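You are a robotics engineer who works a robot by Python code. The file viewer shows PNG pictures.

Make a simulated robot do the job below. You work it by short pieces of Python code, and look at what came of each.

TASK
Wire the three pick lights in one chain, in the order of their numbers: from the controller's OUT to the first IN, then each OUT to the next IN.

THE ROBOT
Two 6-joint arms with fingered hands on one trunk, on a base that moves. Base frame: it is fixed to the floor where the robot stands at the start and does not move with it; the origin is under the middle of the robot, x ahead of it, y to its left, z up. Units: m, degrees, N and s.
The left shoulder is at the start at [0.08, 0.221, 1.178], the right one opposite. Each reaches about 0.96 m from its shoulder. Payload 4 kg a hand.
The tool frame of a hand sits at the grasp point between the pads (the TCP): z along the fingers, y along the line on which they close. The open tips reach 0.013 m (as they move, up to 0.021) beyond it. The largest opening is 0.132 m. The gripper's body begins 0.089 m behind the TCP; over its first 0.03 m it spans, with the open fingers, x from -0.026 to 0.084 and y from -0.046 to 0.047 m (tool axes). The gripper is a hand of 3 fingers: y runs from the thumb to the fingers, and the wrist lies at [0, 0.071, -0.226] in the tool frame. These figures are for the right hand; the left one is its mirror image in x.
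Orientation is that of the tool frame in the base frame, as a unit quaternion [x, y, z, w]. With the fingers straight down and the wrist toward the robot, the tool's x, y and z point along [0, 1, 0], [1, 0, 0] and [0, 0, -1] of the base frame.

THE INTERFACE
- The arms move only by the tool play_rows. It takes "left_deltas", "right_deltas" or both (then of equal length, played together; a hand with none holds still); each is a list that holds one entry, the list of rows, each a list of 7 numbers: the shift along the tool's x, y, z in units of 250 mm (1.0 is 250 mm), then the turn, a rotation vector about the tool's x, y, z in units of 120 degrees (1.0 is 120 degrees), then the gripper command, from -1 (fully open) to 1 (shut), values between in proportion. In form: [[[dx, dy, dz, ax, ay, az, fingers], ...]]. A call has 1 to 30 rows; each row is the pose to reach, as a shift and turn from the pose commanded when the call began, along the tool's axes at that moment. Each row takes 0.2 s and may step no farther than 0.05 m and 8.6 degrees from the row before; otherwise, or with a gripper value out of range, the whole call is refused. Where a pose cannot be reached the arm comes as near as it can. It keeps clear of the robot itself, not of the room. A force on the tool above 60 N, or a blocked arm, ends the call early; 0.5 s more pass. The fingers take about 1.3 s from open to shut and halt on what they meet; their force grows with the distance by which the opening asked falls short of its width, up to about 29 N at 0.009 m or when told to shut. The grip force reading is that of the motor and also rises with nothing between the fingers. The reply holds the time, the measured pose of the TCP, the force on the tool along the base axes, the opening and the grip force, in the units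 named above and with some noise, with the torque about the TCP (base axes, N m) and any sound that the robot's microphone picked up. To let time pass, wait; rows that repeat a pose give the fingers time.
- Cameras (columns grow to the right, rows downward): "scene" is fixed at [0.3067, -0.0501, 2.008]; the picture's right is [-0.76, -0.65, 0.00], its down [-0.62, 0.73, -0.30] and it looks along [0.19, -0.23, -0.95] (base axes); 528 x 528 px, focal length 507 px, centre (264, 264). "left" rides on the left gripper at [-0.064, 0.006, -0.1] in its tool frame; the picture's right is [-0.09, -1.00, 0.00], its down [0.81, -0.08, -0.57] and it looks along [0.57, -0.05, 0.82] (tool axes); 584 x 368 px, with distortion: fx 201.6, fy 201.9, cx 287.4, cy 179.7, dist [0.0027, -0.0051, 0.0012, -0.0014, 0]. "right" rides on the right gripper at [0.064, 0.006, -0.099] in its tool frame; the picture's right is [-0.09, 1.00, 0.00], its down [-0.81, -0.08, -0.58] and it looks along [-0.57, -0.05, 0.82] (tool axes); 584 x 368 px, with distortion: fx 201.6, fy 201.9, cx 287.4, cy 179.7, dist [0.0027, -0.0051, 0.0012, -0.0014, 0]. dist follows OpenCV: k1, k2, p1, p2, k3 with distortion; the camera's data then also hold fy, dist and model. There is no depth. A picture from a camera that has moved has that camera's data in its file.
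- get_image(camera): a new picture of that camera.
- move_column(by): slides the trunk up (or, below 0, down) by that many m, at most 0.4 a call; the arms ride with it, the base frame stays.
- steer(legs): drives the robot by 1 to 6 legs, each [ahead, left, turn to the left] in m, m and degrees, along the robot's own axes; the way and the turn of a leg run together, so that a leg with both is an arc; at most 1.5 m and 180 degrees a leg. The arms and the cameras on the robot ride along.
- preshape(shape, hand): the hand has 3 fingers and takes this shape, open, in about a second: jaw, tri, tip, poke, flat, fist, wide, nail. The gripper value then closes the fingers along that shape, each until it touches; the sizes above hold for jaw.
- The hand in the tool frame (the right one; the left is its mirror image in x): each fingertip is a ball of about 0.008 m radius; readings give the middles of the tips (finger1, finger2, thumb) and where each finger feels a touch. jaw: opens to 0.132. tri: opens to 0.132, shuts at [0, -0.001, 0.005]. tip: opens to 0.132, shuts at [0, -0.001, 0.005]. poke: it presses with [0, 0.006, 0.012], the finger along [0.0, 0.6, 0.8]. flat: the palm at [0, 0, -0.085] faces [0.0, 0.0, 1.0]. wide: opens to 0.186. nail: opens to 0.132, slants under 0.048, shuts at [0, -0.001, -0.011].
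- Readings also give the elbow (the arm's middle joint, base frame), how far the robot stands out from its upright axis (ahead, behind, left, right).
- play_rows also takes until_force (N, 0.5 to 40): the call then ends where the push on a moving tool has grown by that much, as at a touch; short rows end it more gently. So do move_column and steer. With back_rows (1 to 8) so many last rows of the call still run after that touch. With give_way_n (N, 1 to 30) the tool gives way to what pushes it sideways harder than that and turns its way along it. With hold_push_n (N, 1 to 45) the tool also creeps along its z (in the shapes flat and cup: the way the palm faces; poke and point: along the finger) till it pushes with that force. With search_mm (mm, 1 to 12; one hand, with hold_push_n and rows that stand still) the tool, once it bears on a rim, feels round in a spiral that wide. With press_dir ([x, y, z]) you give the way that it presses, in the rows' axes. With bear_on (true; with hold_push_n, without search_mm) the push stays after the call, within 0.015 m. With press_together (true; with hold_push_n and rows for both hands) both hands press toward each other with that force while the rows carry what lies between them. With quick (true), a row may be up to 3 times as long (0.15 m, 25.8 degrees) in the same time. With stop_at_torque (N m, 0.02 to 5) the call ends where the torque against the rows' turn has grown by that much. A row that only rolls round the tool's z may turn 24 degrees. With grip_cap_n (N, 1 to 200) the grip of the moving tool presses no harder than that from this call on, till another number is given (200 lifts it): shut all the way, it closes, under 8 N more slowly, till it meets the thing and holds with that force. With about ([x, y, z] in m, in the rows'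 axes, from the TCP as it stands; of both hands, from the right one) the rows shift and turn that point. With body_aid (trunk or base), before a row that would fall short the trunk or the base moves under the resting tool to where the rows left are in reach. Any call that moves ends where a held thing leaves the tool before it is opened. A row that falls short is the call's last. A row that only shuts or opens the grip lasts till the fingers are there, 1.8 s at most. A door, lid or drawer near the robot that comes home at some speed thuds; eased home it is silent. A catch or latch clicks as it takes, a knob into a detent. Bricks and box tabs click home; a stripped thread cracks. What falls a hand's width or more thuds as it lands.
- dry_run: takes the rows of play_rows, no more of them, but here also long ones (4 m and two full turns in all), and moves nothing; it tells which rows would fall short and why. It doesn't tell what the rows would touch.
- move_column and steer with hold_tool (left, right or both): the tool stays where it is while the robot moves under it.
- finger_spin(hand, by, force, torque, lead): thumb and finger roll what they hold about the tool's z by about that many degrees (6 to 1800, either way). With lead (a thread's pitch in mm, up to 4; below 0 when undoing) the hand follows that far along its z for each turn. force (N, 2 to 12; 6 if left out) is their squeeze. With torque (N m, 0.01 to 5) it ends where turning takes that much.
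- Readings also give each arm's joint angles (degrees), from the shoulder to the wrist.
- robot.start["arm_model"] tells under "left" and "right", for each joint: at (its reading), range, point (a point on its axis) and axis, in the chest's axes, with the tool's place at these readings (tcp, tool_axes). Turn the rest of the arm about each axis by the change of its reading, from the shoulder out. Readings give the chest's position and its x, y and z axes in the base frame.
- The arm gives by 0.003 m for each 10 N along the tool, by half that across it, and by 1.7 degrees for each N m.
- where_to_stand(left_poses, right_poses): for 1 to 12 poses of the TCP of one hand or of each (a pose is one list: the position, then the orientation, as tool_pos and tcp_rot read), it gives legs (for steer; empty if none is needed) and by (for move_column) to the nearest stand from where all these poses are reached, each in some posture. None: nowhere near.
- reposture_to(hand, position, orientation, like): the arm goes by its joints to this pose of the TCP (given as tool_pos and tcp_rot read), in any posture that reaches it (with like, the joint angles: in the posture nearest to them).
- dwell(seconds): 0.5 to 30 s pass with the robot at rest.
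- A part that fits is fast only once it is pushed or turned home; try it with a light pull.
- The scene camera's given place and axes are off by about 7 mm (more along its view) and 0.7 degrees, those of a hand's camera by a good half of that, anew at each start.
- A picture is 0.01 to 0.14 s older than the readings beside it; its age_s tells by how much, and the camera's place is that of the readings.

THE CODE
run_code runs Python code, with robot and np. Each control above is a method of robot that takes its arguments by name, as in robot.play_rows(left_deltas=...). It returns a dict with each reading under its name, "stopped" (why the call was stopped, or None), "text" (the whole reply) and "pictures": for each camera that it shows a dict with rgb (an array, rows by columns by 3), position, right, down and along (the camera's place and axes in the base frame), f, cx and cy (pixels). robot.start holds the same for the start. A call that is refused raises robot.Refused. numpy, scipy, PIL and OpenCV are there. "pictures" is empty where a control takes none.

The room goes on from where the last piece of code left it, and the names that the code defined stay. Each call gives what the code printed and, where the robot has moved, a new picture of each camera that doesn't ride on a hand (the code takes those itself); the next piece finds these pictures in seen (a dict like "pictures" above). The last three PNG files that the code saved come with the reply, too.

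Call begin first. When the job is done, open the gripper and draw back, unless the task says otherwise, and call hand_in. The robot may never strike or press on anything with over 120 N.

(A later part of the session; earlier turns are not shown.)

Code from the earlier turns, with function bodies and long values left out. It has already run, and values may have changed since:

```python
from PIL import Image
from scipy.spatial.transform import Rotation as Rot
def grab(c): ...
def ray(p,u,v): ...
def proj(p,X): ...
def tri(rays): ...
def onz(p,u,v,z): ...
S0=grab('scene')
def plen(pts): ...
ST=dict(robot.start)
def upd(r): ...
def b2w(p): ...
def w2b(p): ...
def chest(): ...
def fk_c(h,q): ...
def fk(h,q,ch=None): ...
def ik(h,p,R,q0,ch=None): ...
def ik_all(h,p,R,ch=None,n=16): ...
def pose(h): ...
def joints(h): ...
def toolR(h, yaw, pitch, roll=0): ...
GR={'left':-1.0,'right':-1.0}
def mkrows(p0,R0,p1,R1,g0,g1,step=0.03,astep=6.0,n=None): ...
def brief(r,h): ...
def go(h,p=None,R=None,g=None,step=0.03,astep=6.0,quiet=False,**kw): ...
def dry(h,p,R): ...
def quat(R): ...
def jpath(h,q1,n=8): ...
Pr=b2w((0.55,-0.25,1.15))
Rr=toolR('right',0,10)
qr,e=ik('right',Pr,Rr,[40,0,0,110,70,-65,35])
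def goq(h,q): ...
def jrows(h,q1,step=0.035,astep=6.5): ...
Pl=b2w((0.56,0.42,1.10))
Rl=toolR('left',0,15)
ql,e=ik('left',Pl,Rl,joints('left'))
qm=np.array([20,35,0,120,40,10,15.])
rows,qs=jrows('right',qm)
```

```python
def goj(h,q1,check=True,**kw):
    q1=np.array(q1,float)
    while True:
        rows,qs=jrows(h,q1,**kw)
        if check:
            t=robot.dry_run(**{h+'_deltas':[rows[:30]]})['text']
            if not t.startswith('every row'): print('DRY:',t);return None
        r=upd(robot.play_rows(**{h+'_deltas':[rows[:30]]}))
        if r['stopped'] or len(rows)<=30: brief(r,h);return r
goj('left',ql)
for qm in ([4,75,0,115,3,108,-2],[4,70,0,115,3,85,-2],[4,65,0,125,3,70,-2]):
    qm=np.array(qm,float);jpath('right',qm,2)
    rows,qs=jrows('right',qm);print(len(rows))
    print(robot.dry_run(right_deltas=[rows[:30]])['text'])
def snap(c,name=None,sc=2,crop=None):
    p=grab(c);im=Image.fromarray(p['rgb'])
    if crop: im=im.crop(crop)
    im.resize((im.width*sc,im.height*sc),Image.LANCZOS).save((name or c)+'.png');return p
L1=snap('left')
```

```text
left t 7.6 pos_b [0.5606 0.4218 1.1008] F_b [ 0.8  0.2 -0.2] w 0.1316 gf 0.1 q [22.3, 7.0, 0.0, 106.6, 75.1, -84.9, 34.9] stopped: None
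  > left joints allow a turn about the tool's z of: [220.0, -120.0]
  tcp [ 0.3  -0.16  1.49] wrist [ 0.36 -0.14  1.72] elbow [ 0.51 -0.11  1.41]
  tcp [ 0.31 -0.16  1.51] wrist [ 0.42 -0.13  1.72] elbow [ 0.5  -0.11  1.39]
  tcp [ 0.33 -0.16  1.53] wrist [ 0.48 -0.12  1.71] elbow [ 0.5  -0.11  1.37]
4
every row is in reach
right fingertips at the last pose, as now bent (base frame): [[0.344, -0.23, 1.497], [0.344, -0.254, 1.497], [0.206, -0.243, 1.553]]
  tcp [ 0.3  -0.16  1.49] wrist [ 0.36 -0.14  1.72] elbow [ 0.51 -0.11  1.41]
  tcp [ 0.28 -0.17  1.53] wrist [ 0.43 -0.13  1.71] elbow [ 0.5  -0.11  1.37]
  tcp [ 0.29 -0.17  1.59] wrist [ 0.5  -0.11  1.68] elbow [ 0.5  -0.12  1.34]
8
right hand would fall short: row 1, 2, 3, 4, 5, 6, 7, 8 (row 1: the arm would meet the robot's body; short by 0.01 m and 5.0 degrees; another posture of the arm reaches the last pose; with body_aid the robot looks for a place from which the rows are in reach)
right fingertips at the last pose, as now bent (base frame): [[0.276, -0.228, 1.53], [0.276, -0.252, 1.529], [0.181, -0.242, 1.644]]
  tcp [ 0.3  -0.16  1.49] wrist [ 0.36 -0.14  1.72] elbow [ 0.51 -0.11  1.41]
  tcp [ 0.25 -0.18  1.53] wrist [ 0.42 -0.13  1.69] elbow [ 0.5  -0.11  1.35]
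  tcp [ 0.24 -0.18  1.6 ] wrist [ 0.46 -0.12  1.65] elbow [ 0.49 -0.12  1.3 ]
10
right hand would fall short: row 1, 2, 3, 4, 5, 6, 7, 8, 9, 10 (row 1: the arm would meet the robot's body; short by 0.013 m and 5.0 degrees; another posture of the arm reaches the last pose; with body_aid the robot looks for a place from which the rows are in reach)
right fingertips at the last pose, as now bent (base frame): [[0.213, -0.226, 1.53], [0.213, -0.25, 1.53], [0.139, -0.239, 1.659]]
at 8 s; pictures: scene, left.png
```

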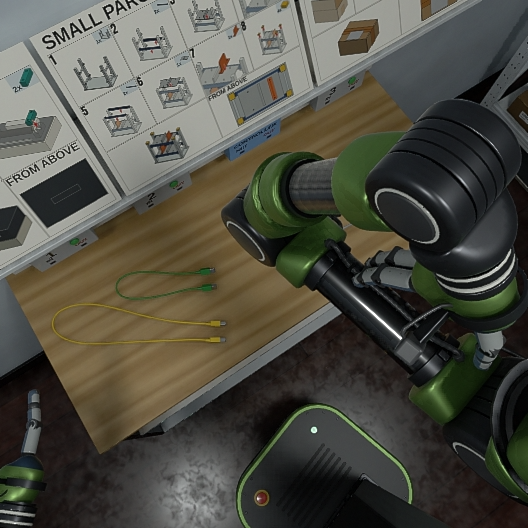

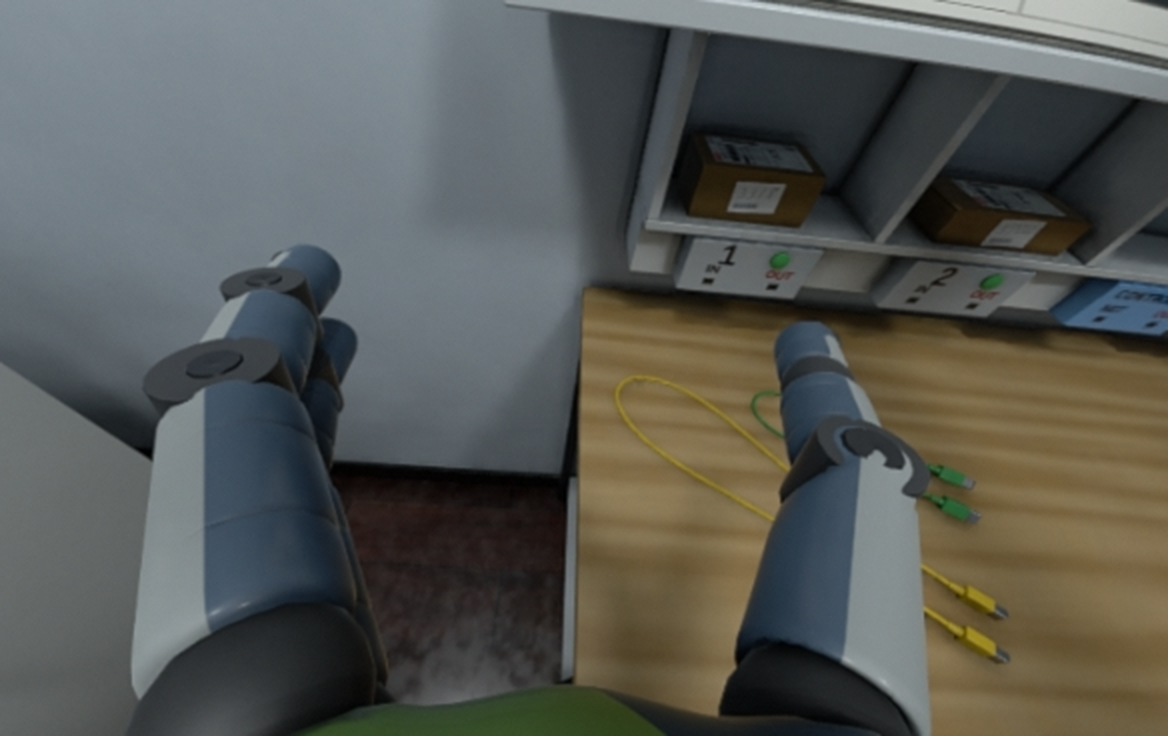

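```python
for k,(a,b) in {'1in':((158,789),(708,281)),'1out':((251,734),(772,287)),'2in':((453,615),(911,301)),'2out':((539,566),(973,307)),'net':((727,455),(1100,319)),'corner':((20,835),(585,287)),'y1':((678,969),(1006,615)),'g1':((643,809),(974,484))}.items():
    X,e=tri([ray(S0,a[0]/3,a[1]/3),ray(L1,b[0]/2,b[1]/2)]);print(k,w2b(X),e)
def onx(p,u,v,xb):
    o,d=ray(p,u,v);o=w2b(o);d=w2b(d);return o+d*(xb-o[0])/d[0]
for xb in (0.8,0.85,0.9): print('ledge',onx(L1,800/2,40/2,xb),onx(S0,600/3,490/3,xb))
goj('right',[4,72,0,110,3,108,-2])
for qm in ([15,45,0,110,20,50,0],):
    qm=np.array(qm,float);jpath('right',qm,3)
    rows,qs=jrows('right',qm);print(len(rows))
    print(robot.dry_run(right_deltas=[rows[:30]])['text'])
```

```text
1in [0.8767 0.2475 0.8857] [0.0005, 0.0005]
1out [0.8769 0.1664 0.8854] [0.0008, 0.0008]
2in [ 0.8773 -0.0162  0.8838] [0.0017, 0.0017]
2out [ 0.8742 -0.0959  0.8865] [0.0024, 0.0024]
net [ 0.875  -0.2778  0.8863] [0.0023, 0.0023]
corner [0.9583 0.3854 0.7868] [0.0054, 0.0054]
y1 [ 0.5524 -0.0162  0.7826] [0.0031, 0.0031]
g1 [ 0.6833 -0.065   0.7843] [0.0031, 0.0031]
ledge [0.8    0.2891 1.1359] [ 0.8    -0.1347  1.0886]
ledge [0.85   0.2674 1.1277] [ 0.85   -0.1521  0.9951]
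ledge [0.9    0.2457 1.1194] [ 0.9    -0.1695  0.9015]
right t 9.6 pos_b [ 0.3535 -0.1512  1.5314] F_b [-0.4  0.6  0.4] w 0.1316 gf 0.2 q [4.3, 72.4, 0.0, 110.7, 3.0, 107.0, -2.2] stopped: None
  > right joints allow a turn about the tool's z of: [70.0, -60.0]
  tcp [ 0.35 -0.15  1.53] wrist [ 0.52 -0.11  1.69] elbow [ 0.5  -0.12  1.35]
  tcp [ 0.34 -0.19  1.57] wrist [ 0.56 -0.13  1.63] elbow [ 0.49 -0.14  1.29]
  tcp [ 0.37 -0.23  1.61] wrist [ 0.59 -0.15  1.56] elbow [ 0.46 -0.17  1.24]
  tcp [ 0.45 -0.26  1.64] wrist [ 0.61 -0.18  1.48] elbow [ 0.43 -0.19  1.19]
13
every row is in reach
right fingertips at the last pose, as now bent (base frame): [[0.323, -0.358, 1.575], [0.324, -0.381, 1.571], [0.385, -0.386, 1.708]]
at 10 s; pictures: scene
```

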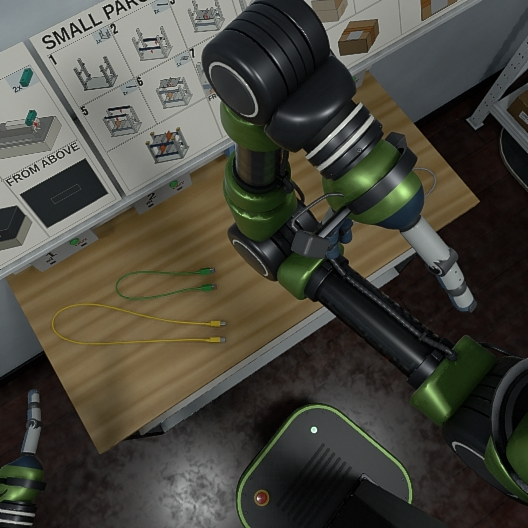

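```python
goj('right',[15,45,0,110,20,50,0])
Pr=b2w((0.62,-0.28,1.02));Rr=toolR('right',0,5)
qr,e=ik('right',Pr,Rr,[40,0,0,110,70,-65,35]);print(qr,e)
qm=np.array([30,10,0,115,55,0,20.])
jpath('right',qm,4)
r=goj('right',qm)
jpath('right',qr,4)
r=goj('right',qr)
R1=snap('right')
```

```text
right t 13.4 pos_b [ 0.4464 -0.264   1.6383] F_b [ 0.  -0.4 -0.3] w 0.1316 gf 0.0 q [15.3, 45.4, 0.0, 110.7, 20.4, 49.5, -0.1] stopped: None
  > right joints allow a turn about the tool's z of: [120.0, -130.0]
[ 47.9977 -12.026    0.     106.5999  84.491  -72.5415   9.2226] 2.065172322388538e-09
  tcp [ 0.44 -0.27  1.64] wrist [ 0.61 -0.18  1.49] elbow [ 0.43 -0.19  1.19]
  tcp [ 0.51 -0.32  1.61] wrist [ 0.6  -0.21  1.42] elbow [ 0.39 -0.2   1.15]
  tcp [ 0.58 -0.36  1.56] wrist [ 0.59 -0.24  1.35] elbow [ 0.34 -0.21  1.11]
  tcp [ 0.64 -0.4   1.47] wrist [ 0.57 -0.27  1.29] elbow [ 0.29 -0.22  1.08]
  tcp [ 0.67 -0.41  1.37] wrist [ 0.53 -0.29  1.23] elbow [ 0.24 -0.21  1.06]
right t 16.6 pos_b [ 0.6702 -0.4109  1.3722] F_b [-0.6 -0.1  0.7] w 0.1316 gf 0.0 q [29.9, 9.7, 0.0, 115.4, 60.8, 0.0, 14.1] stopped: None
  > right joints allow a turn about the tool's z of: [0.0, 0.0]
  tcp [ 0.67 -0.41  1.37] wrist [ 0.53 -0.29  1.23] elbow [ 0.23 -0.21  1.06]
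  tcp [ 0.7  -0.4   1.28] wrist [ 0.5  -0.31  1.18] elbow [ 0.2  -0.21  1.06]
  tcp [ 0.7  -0.38  1.18] wrist [ 0.47 -0.33  1.13] elbow [ 0.16 -0.2   1.05]
  tcp [ 0.67 -0.33  1.09] wrist [ 0.44 -0.35  1.09] elbow [ 0.13 -0.19  1.05]
  tcp [ 0.62 -0.28  1.02] wrist [ 0.39 -0.35  1.04] elbow [ 0.1  -0.17  1.05]
right t 20.1 pos_b [ 0.6168 -0.2802  1.0187] F_b [-0.3  0.2  0. ] w 0.1316 gf 0.0 q [48.6, -12.5, 0.0, 106.8, 84.8, -73.0, 8.9] stopped: None
  > right joints allow a turn about the tool's z of: [90.0, -230.0]
at 20 s; pictures: scene, right.png
```

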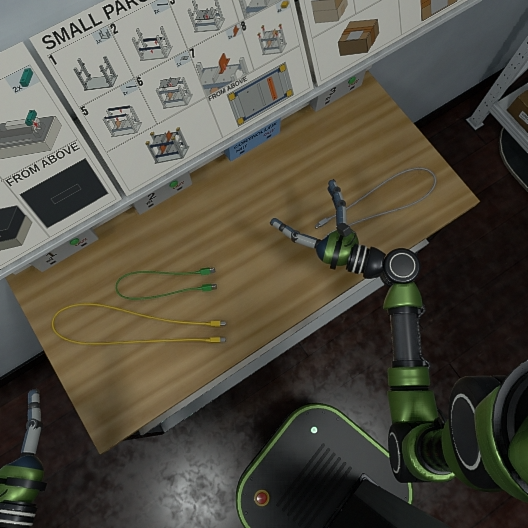

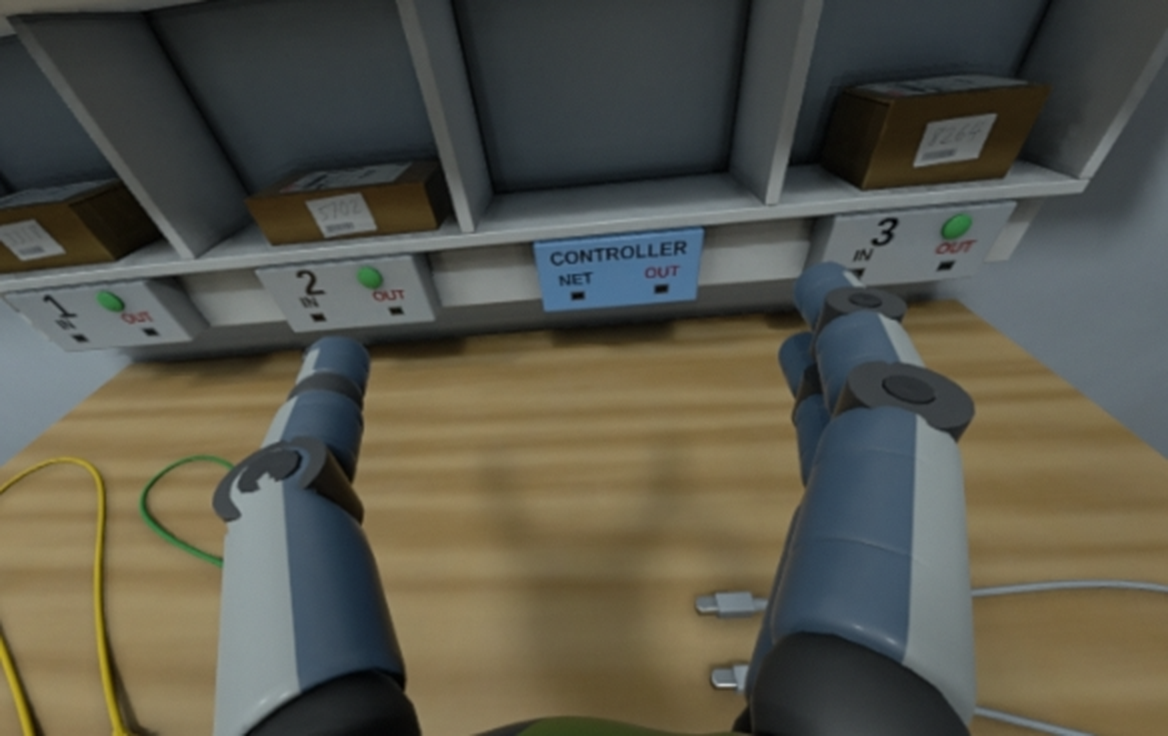

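```python
P=b2w((0.78,-0.35,0.90));R=toolR('right',0,0)
print(ik('right',P,R,joints('right')))
dry('right',P,R)
go('right',P,R)
R2=snap('right')
```

```text
(array([ 44.6948,  26.7017,   0.    ,  32.2112, 101.3038, -71.8365, -32.8718]), np.float64(1.6301446346112335e-08))
every row is in reach
right fingertips at the last pose, as now bent (base frame): [[0.637, -0.625, 0.913], [0.637, -0.625, 0.889], [0.677, -0.482, 0.902]]
right t 22.8 pos_b [ 0.7783 -0.3521  0.9013] F_b [ 0.2 -0.3  0.7] w 0.1316 gf 0.1 q [45.2, 25.5, 0.0, 34.7, 100.8, -72.0, -31.5] stopped: None
  > right joints allow a turn about the tool's z of: [10.0, -220.0]
at 23 s; pictures: scene, right.png
```

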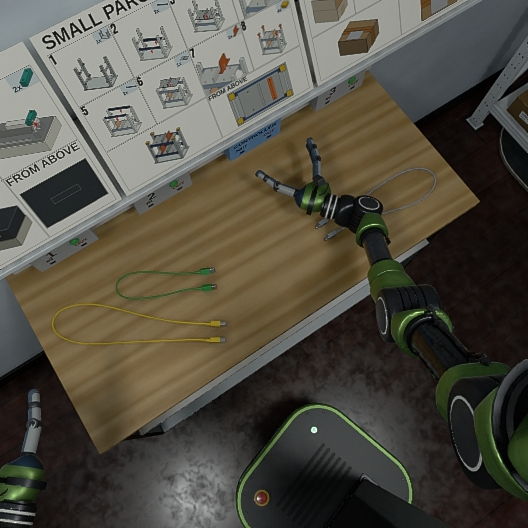

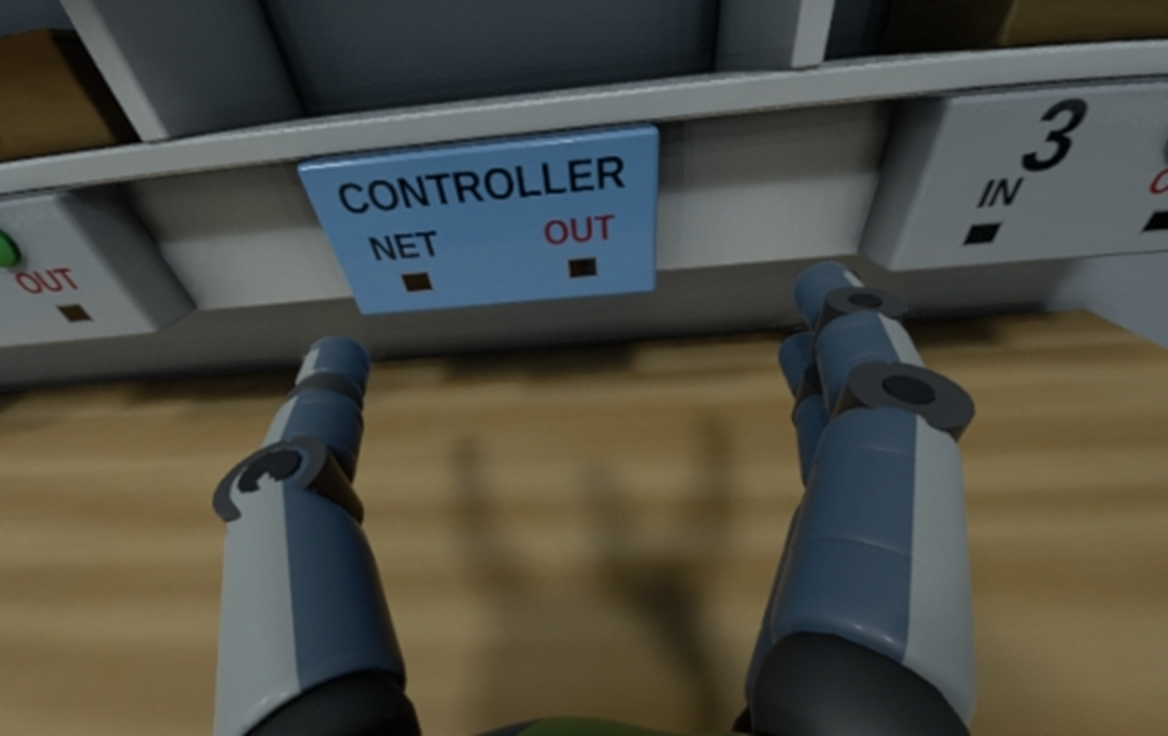

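```python
for k,(a,b) in {'net':((577,295),(417,282)),'cout':((661,288),(582,267)),'ctl':((534,243),(300,164)),'ctr':((703,228),(658,126)),'cbl':((545,311),(363,314)),'cbr':((695,299),(654,290)),'2out':((396,311),(75,313))}.items():
    X,e=tri([ray(R1,a[0]/2,a[1]/2),ray(R2,b[0]/2,b[1]/2)]);print(k,w2b(X),e)
print('3in',onx(R2,982/2,234/2,0.877))
def grabavg(c,n=6):
    ps=[grab(c) for i in range(n)];p=dict(ps[0])
    p['rgb']=np.mean([q['rgb'] for q in ps],0)
    for k in('position','right','down','along'): p[k]=np.mean([q[k] for q in ps],0)
    p['sd']=np.std([q['position'] for q in ps],0)
    return p
def zoom(p,u,v,w,h,sc,name,gain=1.0,gamma=1.0,marks=None,grid=0):
    u0,v0=int(round(u-w/2)),int(round(v-h/2))
    a=np.clip(255*(np.clip(np.array(p['rgb'],float)*gain,0,255)/255)**gamma,0,255).astype(np.uint8)
    im=Image.fromarray(a).crop((u0,v0,u0+w,v0+h)).resize((w*sc,h*sc),Image.BICUBIC)
    from PIL import ImageDraw
    d=ImageDraw.Draw(im)
    if grid:
        for x in range((u0//grid+1)*grid,u0+w,grid):
            X=(x-u0+.5)*sc;d.line([X,0,X,8],fill=(255,255,0));d.text((X+2,8),str(x),fill=(255,255,0))
        for y in range((v0//grid+1)*grid,v0+h,grid):
            Y=(y-v0+.5)*sc;d.line([0,Y,8,Y],fill=(255,255,0));d.text((10,Y-4),str(y),fill=(255,255,0))
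    if marks is not None:
        for m in marks:
            X,Y=(m[0]-u0+.5)*sc,(m[1]-v0+.5)*sc;d.ellipse([X-3,Y-3,X+3,Y+3],outline=(255,0,0))
    if name: im.save(name+'.png');print(name,'origin',u0,v0,'scale',sc)
    return im
r=upd(robot.move_column(by=-0.10,hold_tool='both'));brief(r,'right');brief(r,'left')
go('right',b2w((0.835,-0.355,0.875)),toolR('right',0,0))
R3=grabavg('right');print(R3['sd'])
zoom(R3,292,184,584,368,2,'right')
uv=proj(R3,b2w((0.877,-0.355,0.885)))[0];zoom(R3,*uv,60,50,16,'a',gamma=0.6,grid=10)
```

```text
net [ 0.8609 -0.2722  0.8891] [0.0007, 0.0007]
cout [ 0.8602 -0.3527  0.8894] [0.0006, 0.0006]
ctl [ 0.8643 -0.2388  0.9441] [0.0006, 0.0006]
ctr [ 0.8643 -0.3878  0.9438] [0.0002, 0.0002]
cbl [ 0.861  -0.239   0.8742] [0.0004, 0.0004]
cbr [ 0.8618 -0.3871  0.8731] [0.0002, 0.0002]
2out [ 0.8607 -0.0928  0.8893] [0.0004, 0.0004]
3in [ 0.877  -0.5519  0.8812]
right t 24.7 pos_b [ 0.7794 -0.3502  0.9009] F_b [-0.5  0.6 -0.1] w 0.1316 gf 0.0 q [45.2, 15.7, 0.0, 67.7, 92.5, -69.2, -6.9] stopped: None
left t 24.7 pos_b [0.5603 0.4199 1.1023] F_b [-0.6  0.4  0.2] w 0.1316 gf 0.0 q [22.3, 13.5, 0.0, 116.0, 74.1, -89.1, 50.3] stopped: None
right t 25.8 pos_b [ 0.834  -0.3565  0.8745] F_b [-0.9 -0.4 -0.9] w 0.1316 gf 0.1 q [42.7, 28.0, 0.0, 44.6, 97.6, -67.8, -19.0] stopped: None
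  > right joints allow a turn about the tool's z of: [50.0, -220.0]
[0. 0. 0.]
right origin 0 0 scale 2
a origin 256 102 scale 16
at 26 s; pictures: scene, right.png, a.png
```

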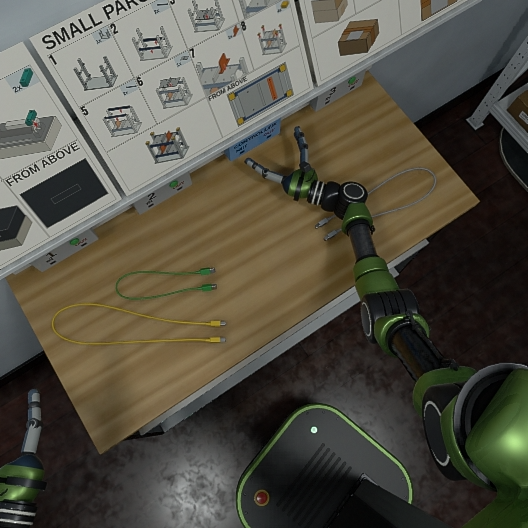

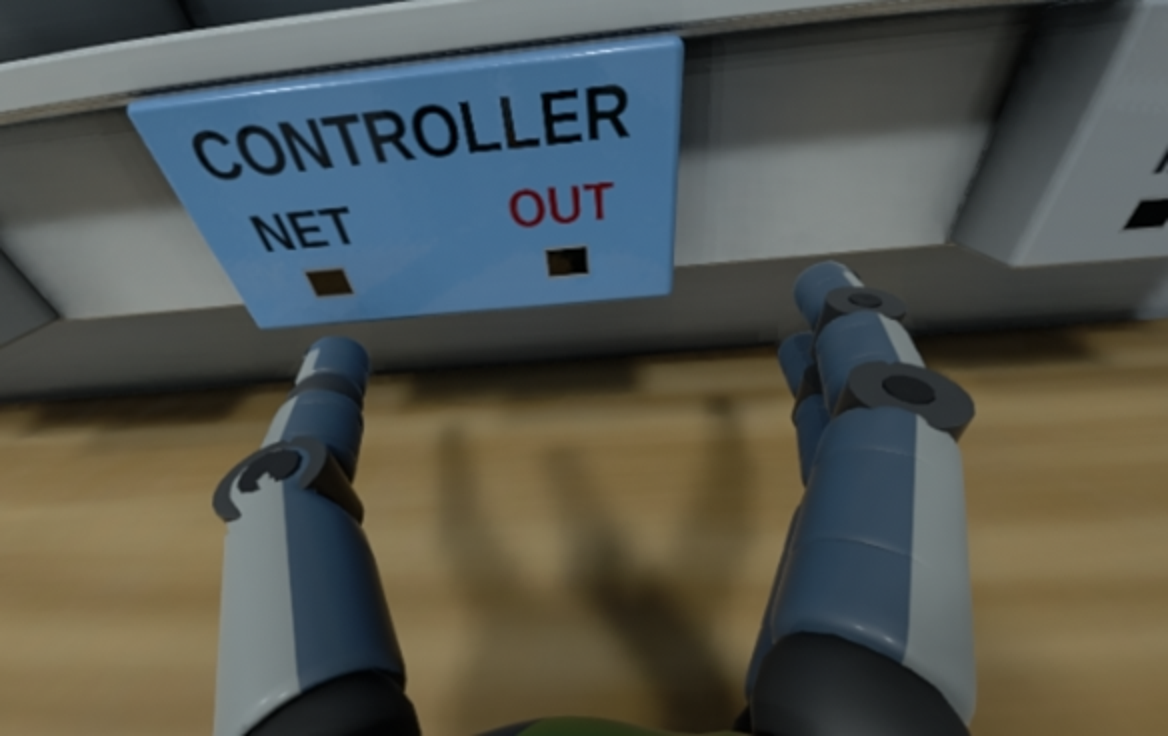

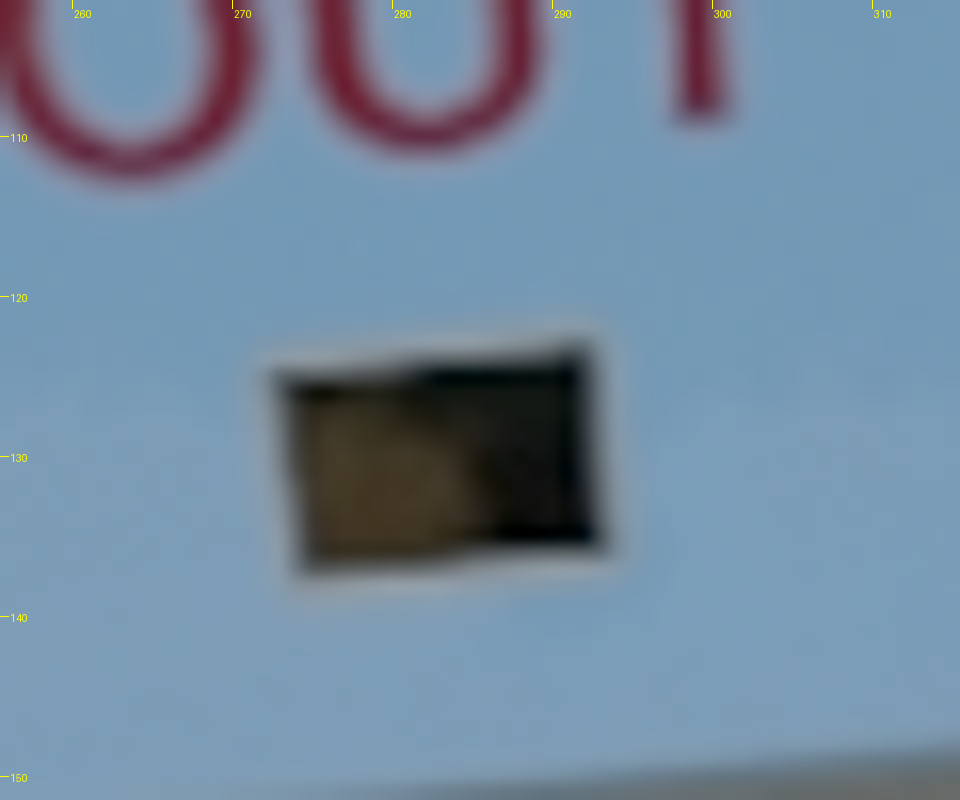

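```python
for uv in [(272.3,124.5),(292.6,122.8),(293.4,136),(274,137.5)]: print(onx(R3,*uv,0.861))
for k,(a,b,c) in {'net':((577,295),(417,282),(329,283)),'cout':((661,288),(582,267),(567,261)),'cbl':((545,311),(363,314),(261,328)),'cbr':((695,299),(654,290),(671,294))}.items():
    X,e=tri([ray(p,u[0]/2-.5,u[1]/2-.5) for p,u in((R1,a),(R2,b),(R3,c))]);print(k,w2b(X),e)
X,e=tri([ray(R1,697/2,605/2),ray(S0,947/3,681/3)]);print(w2b(X),e)
X,e=tri([ray(R1,712/2,677/2),ray(S0,973/3,716/3)]);print(w2b(X),e)
go('right',b2w((0.72,-0.355,0.92)),toolR('right',0,0))
P=b2w((0.62,-0.39,0.84));R=toolR('right',0,40)
print(ik('right',P,R,joints('right')))
dry('right',P,R)
go('right',P,R)
R4=grabavg('right',1);zoom(R4,292,184,584,368,2,'right')
```

```text
[ 0.861  -0.3469  0.8936]
[ 0.861  -0.3601  0.8935]
[ 0.861  -0.3599  0.8845]
[ 0.861  -0.3469  0.8846]
net [ 0.8631 -0.2711  0.8886] [0.001, 0.0007, 0.0004]
cout [ 0.8651 -0.3527  0.8877] [0.0005, 0.0009, 0.0005]
cbl [ 0.8637 -0.2376  0.8735] [0.0007, 0.0007, 0.0004]
cbr [ 0.8666 -0.388   0.8713] [0.0004, 0.0007, 0.0011]
[ 0.6384 -0.348   0.7615] [0.0072, 0.0072]
[ 0.5811 -0.3295  0.8368] [0.0069, 0.0069]
right t 27.5 pos_b [ 0.7201 -0.3529  0.9197] F_b [0.5 0.  0.4] w 0.1316 gf 0.1 q [49.3, 6.9, 0.0, 82.9, 90.1, -73.2, -0.2] stopped: None
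  > right joints allow a turn about the tool's z of: [90.0, -220.0]
(array([ 57.0023,   4.4271,   0.    ,  96.442 ,  60.6664, -94.1496,  38.4693]), np.float64(2.107503692910107e-08))
every row is in reach
right fingertips at the last pose, as now bent (base frame): [[0.479, -0.622, 0.847], [0.465, -0.618, 0.828], [0.511, -0.477, 0.838]]
right t 29.4 pos_b [ 0.6193 -0.3911  0.8407] F_b [-0.4  0.4  0.4] w 0.1316 gf 0.1 q [57.6, 4.7, 0.0, 96.4, 60.8, -95.1, 38.2] stopped: None
  > right joints allow a turn about the tool's z of: [110.0, -220.0]
right origin 0 0 scale 2
at 29 s; pictures: scene, right.png
```

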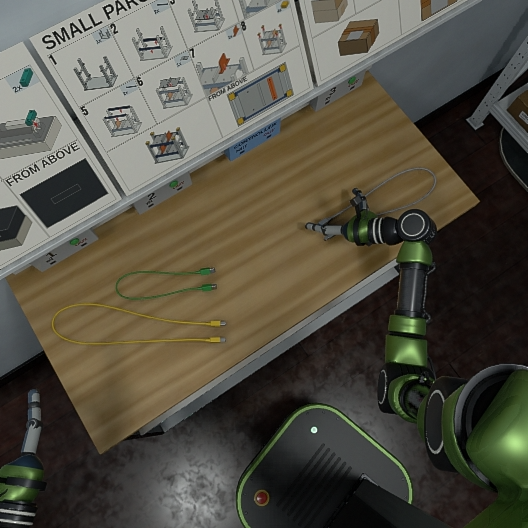

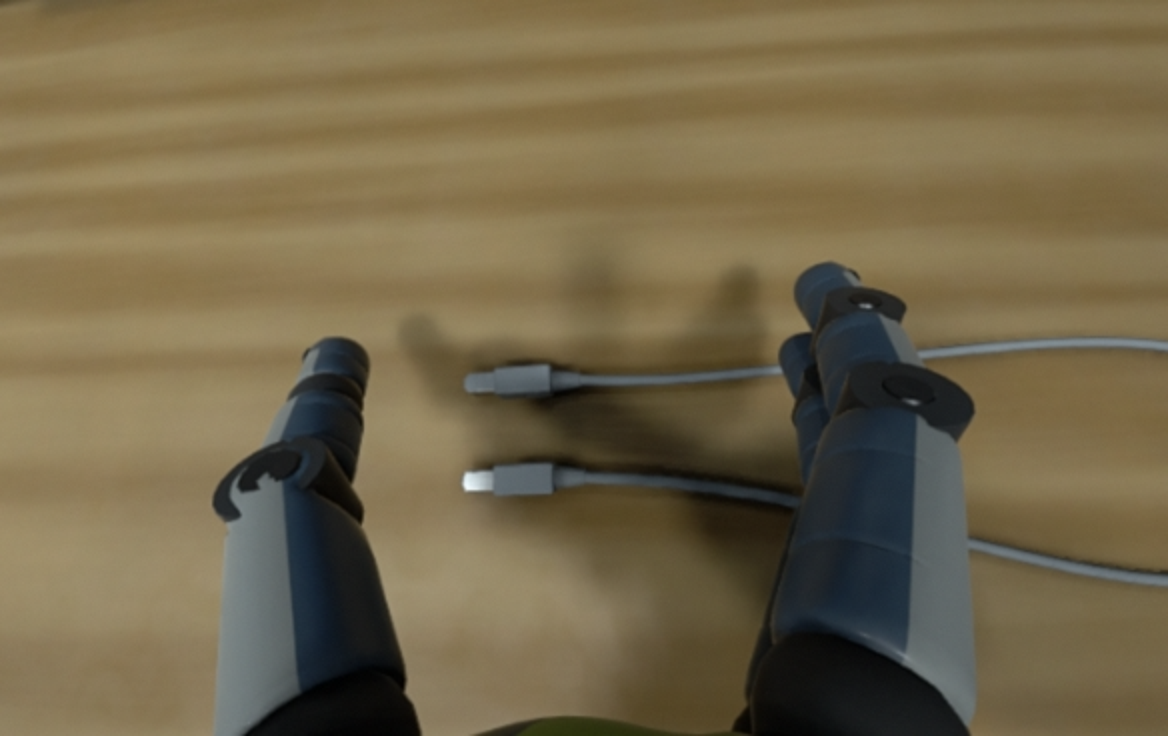

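```python
zoom(R4,265,215,90,80,12,'a',grid=10)
go('right',b2w((0.70,-0.39,0.825)),toolR('right',0,40))
R5=grabavg('right',1);
uv=proj(R5,b2w((0.63,-0.37,0.77)))[0];zoom(R5,*uv,110,100,10,'b',grid=10)
go('right',b2w((0.58,-0.39,0.815)),toolR('right',0,25))
R6=grabavg('right',1);
uv=proj(R6,b2w((0.62,-0.37,0.77)))[0];zoom(R6,*uv,100,80,12,'c',grid=10)
```

```text
a origin 220 175 scale 12
right t 30.6 pos_b [ 0.7004 -0.3912  0.8228] F_b [0.4 0.1 0.1] w 0.1316 gf 0.1 q [50.9, 14.2, 0.0, 81.5, 59.7, -86.4, 37.0] stopped: None
  > right joints allow a turn about the tool's z of: [110.0, -220.0]
b origin 217 235 scale 10
right t 33.1 pos_b [ 0.5805 -0.3885  0.8173] F_b [-0.   0.5  0.9] w 0.1316 gf 0.0 q [64.8, -3.1, 0.0, 92.7, 71.5, -91.5, 16.1] stopped: None
  > right joints allow a turn about the tool's z of: [140.0, -190.0]
c origin 219 123 scale 12
at 33 s; pictures: scene, a.png, b.png, c.png
```

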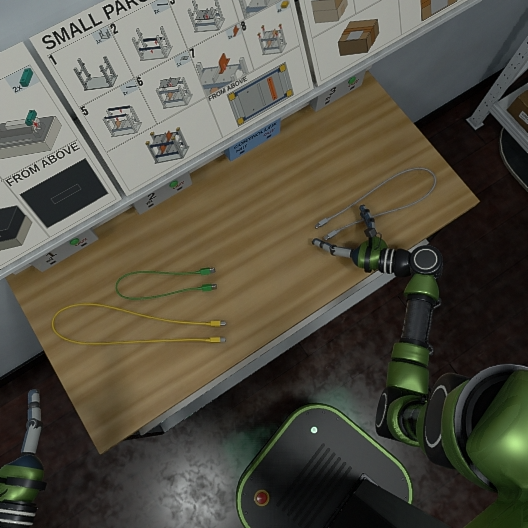

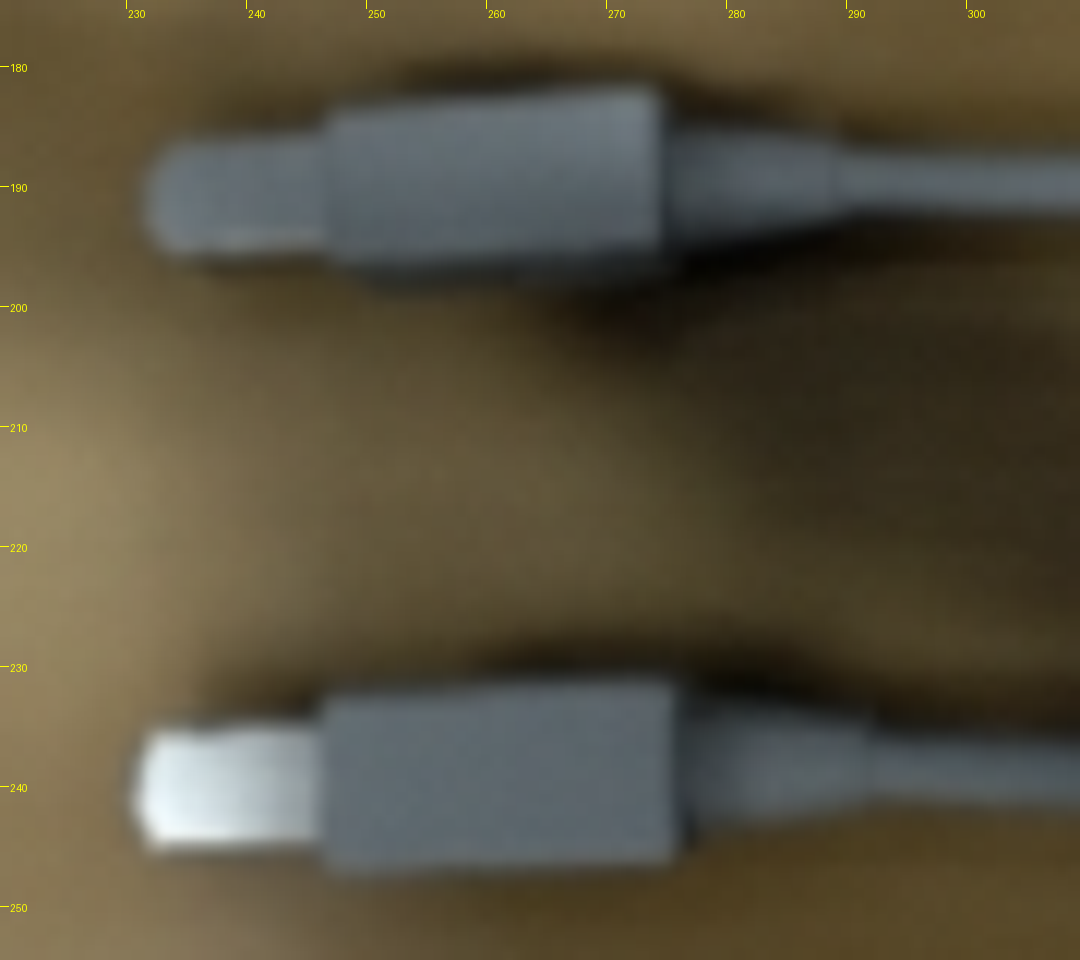

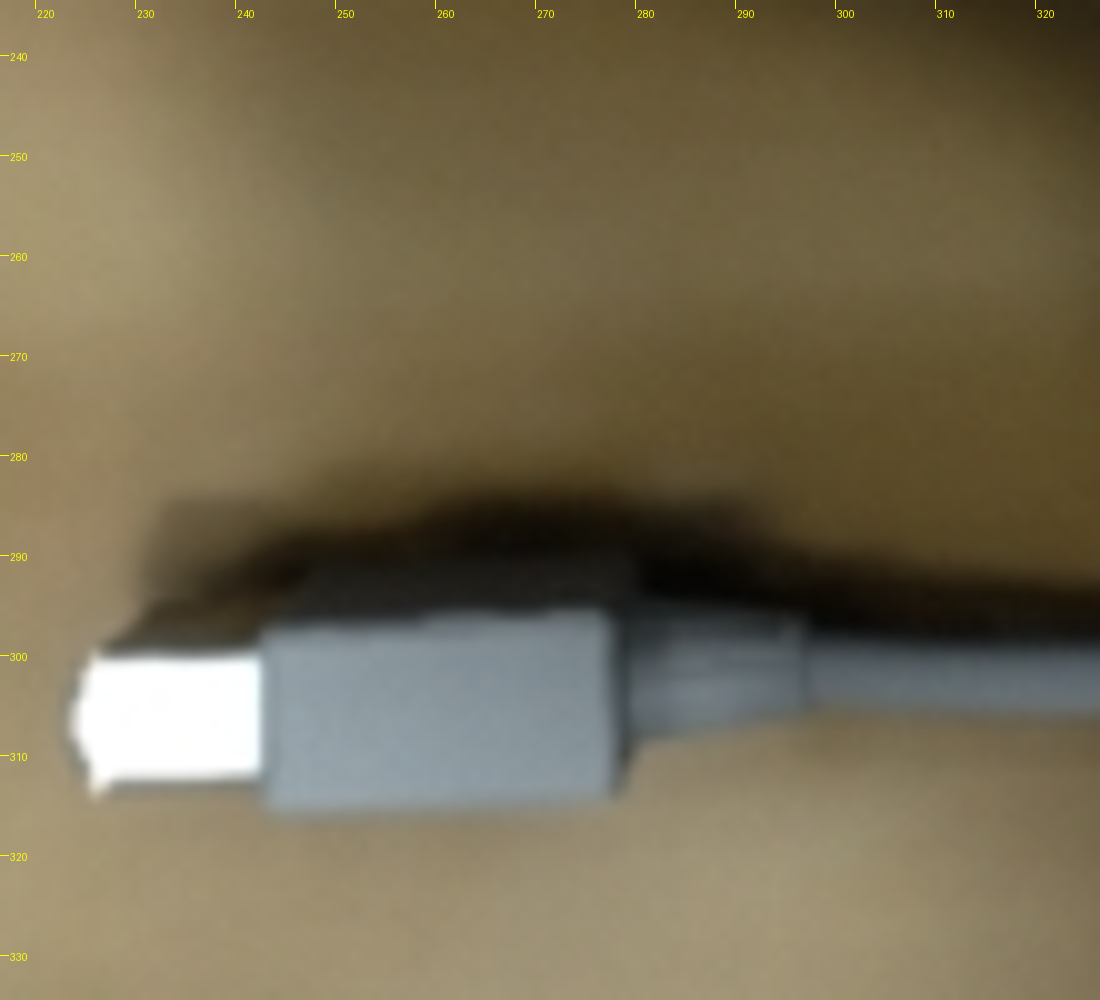

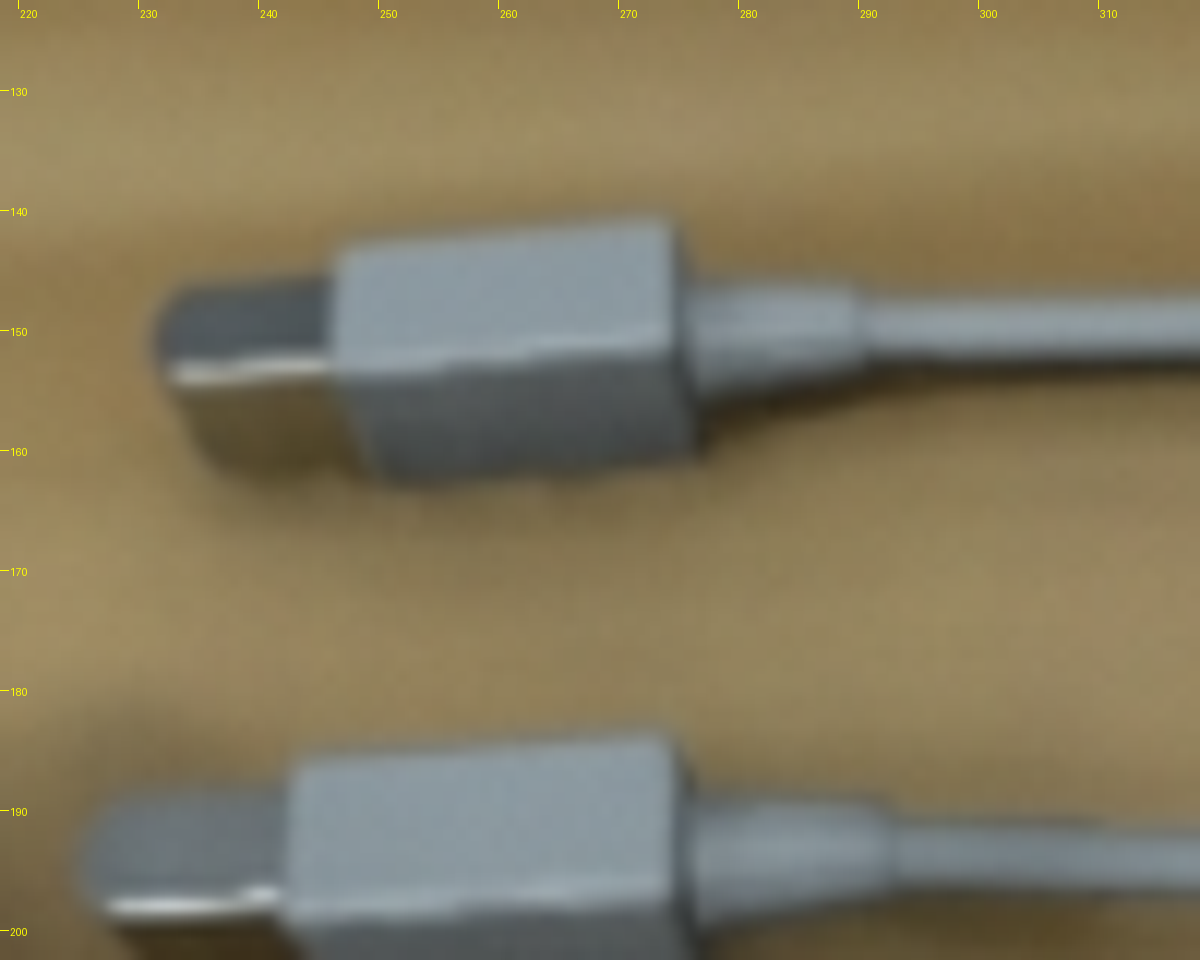

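```python
pts={'ff':((246.7,183.5),(242.7,297.2),(246.5,142.7)),'fb':((274.3,181.7),(277.5,295.3),(274.3,140.5)),'nb':((274.5,195),(278,314),(274.7,151.3)),'nf':((246.7,196.3),(243,315.5),(246,153.5)),
'nose_far':((246,185.3),(242.3,299.7),(246,145.5)),'nose_near':((246,194.7),(242.3,312.5),(246,153.2)),'tip':((231.5,191),(223.5,306.5),(231.3,150.5)),'relief':((289.5,189.7),(297,301.5),(290,149.7))}
Q={}
for k,uv in pts.items():
    X,e=tri([ray(p,*u) for p,u in zip((R4,R5,R6),uv)]);Q[k]=w2b(X);print(k,w2b(X),e)
print('bottom nf',onx(R6,250,163,Q['nf'][0]),'bottom nb',onx(R6,276.7,160.5,Q['nb'][0]),'bottom fb',onx(R5,280,289.5,Q['fb'][0]))
print('nose bottom',onx(R6,244,162,Q['nose_near'][0]))
zoom(R6,262,195,80,50,14,'c',grid=10)
```

```text
ff [ 0.6276 -0.3538  0.7897] [0.0013, 0.0007, 0.0012]
fb [ 0.6276 -0.377   0.7891] [0.0012, 0.0007, 0.0011]
nb [ 0.6166 -0.3769  0.7888] [0.0015, 0.0009, 0.0015]
nf [ 0.6168 -0.3538  0.7892] [0.0014, 0.0007, 0.0013]
nose_far [ 0.626  -0.353   0.7884] [0.0012, 0.0004, 0.0012]
nose_near [ 0.6182 -0.3531  0.7879] [0.0014, 0.0006, 0.0015]
tip [ 0.6223 -0.3405  0.7881] [0.0014, 0.0007, 0.0015]
relief [ 0.6215 -0.3892  0.7828] [0.0014, 0.0008, 0.0012]
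bottom nf [ 0.6168 -0.3551  0.7767] bottom nb [ 0.6166 -0.3782  0.7773] bottom fb [ 0.6276 -0.3765  0.7728]
nose bottom [ 0.6182 -0.3498  0.7769]
c origin 222 170 scale 14
at 33 s; pictures: c.png
```

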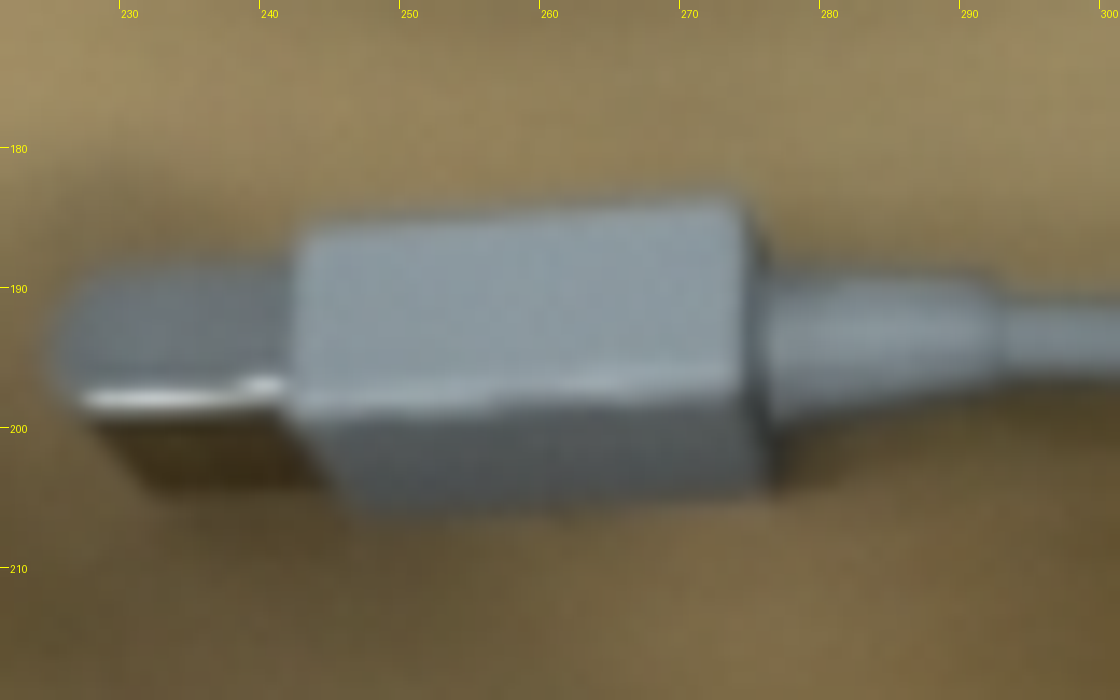

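```python
go('right',b2w((0.62,-0.30,0.93)),toolR('right',0,25))
def grip(h,g,n=1,**kw):
    r=upd(robot.play_rows(**{h+'_deltas':[[[0,0,0,0,0,0,float(g)]]*n]},**kw));GR[h]=g
    print(h,'g',g,'w',r[h+'_gripper_width'],'gf',r[h+'_finger_force'],'tips',r[h+'_fingertips'],'F',w2b(r[h+'_wrist_force']).round(1),r['stopped'],[l for l in r['text'].split('\n') if 'touch' in l or 'sound' in l]);return r
ims=[]
for sh in('tri','tip','nail'):
    r=upd(robot.preshape(shape=sh,hand='right'));print(sh,r['right_fingertips'],r['right_gripper_width'])
    row=[]
    for g in(0.5,0.82):
        grip('right',g);row.append(grab('right')['rgb'])
    ims.append(np.hstack(row))
    grip('right',-1)
Image.fromarray(np.vstack(ims)).save('a.png')
```

```text
right t 34.7 pos_b [ 0.6194 -0.3004  0.9311] F_b [0.5 0.2 0. ] w 0.1316 gf 0.0 q [49.3, -6.7, 0.0, 115.8, 67.4, -83.6, 39.5] stopped: None
  > right joints allow a turn about the tool's z of: [110.0, -230.0]
tri [[0.0125, 0.0741, 0.005], [-0.0121, 0.0734, 0.0044], [0.0, -0.0745, 0.0046]] 0.1316
right g 0.5 w 0.0331 gf 0.2 tips [[0.0119, 0.0243, 0.0052], [-0.0117, 0.0244, 0.0061], [-0.0002, -0.0249, 0.004]] F [-0.1 -0.2 -0.2] None []
right g 0.82 w 0.0104 gf 0.0 tips [[0.012, 0.0119, 0.0046], [-0.0118, 0.0123, 0.0047], [-0.0001, -0.0128, 0.0037]] F [-0.8 -0.4  0.3] None []
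right g -1 w 0.1303 gf 0.0 tips [[0.0118, 0.073, 0.0058], [-0.0122, 0.0729, 0.005], [-0.0004, -0.0755, 0.0038]] F [0.5 0.5 0.2] None []
tip [[0.0118, 0.073, 0.0058], [-0.0122, 0.0729, 0.005], [-0.0004, -0.0755, 0.0038]] 0.1313
right g 0.5 w 0.0339 gf 0.1 tips [[0.012, 0.0244, 0.0057], [-0.0116, 0.0239, 0.0048], [0.0008, -0.0255, 0.0032]] F [0.  0.  0.2] None []
right g 0.82 w 0.0127 gf 0.0 tips [[0.0122, 0.0122, 0.0039], [-0.012, 0.0119, 0.0038], [0.0007, -0.0127, 0.0031]] F [ 1.1  0.  -0.2] None []
right g -1 w 0.1301 gf 0.0 tips [[0.0113, 0.0727, 0.0052], [-0.0121, 0.073, 0.005], [0.0001, -0.0749, 0.0044]] F [ 0.6  0.9 -0.3] None []
nail [[0.0115, 0.0742, 0.0053], [-0.0114, 0.074, 0.0047], [0.0001, -0.0749, 0.0044]] 0.1311
right g 0.5 w 0.032 gf 0.0 tips [[0.0121, 0.0228, -0.0122], [-0.0124, 0.0232, -0.0119], [0.0004, -0.0225, -0.0132]] F [ 0.   0.  -0.4] None []
right g 0.82 w 0.0117 gf 0.0 tips [[0.0117, 0.0121, -0.0115], [-0.0122, 0.0133, -0.0118], [0.0004, -0.0151, -0.0121]] F [ 0.4  0.4 -0.3] None []
right g -1 w 0.1301 gf 0.0 tips [[0.0118, 0.072, 0.0051], [-0.0122, 0.0731, 0.0049], [0.0001, -0.0742, 0.0037]] F [ 0.4 -0.3 -0.7] None []
at 53 s; pictures: scene, a.png
```

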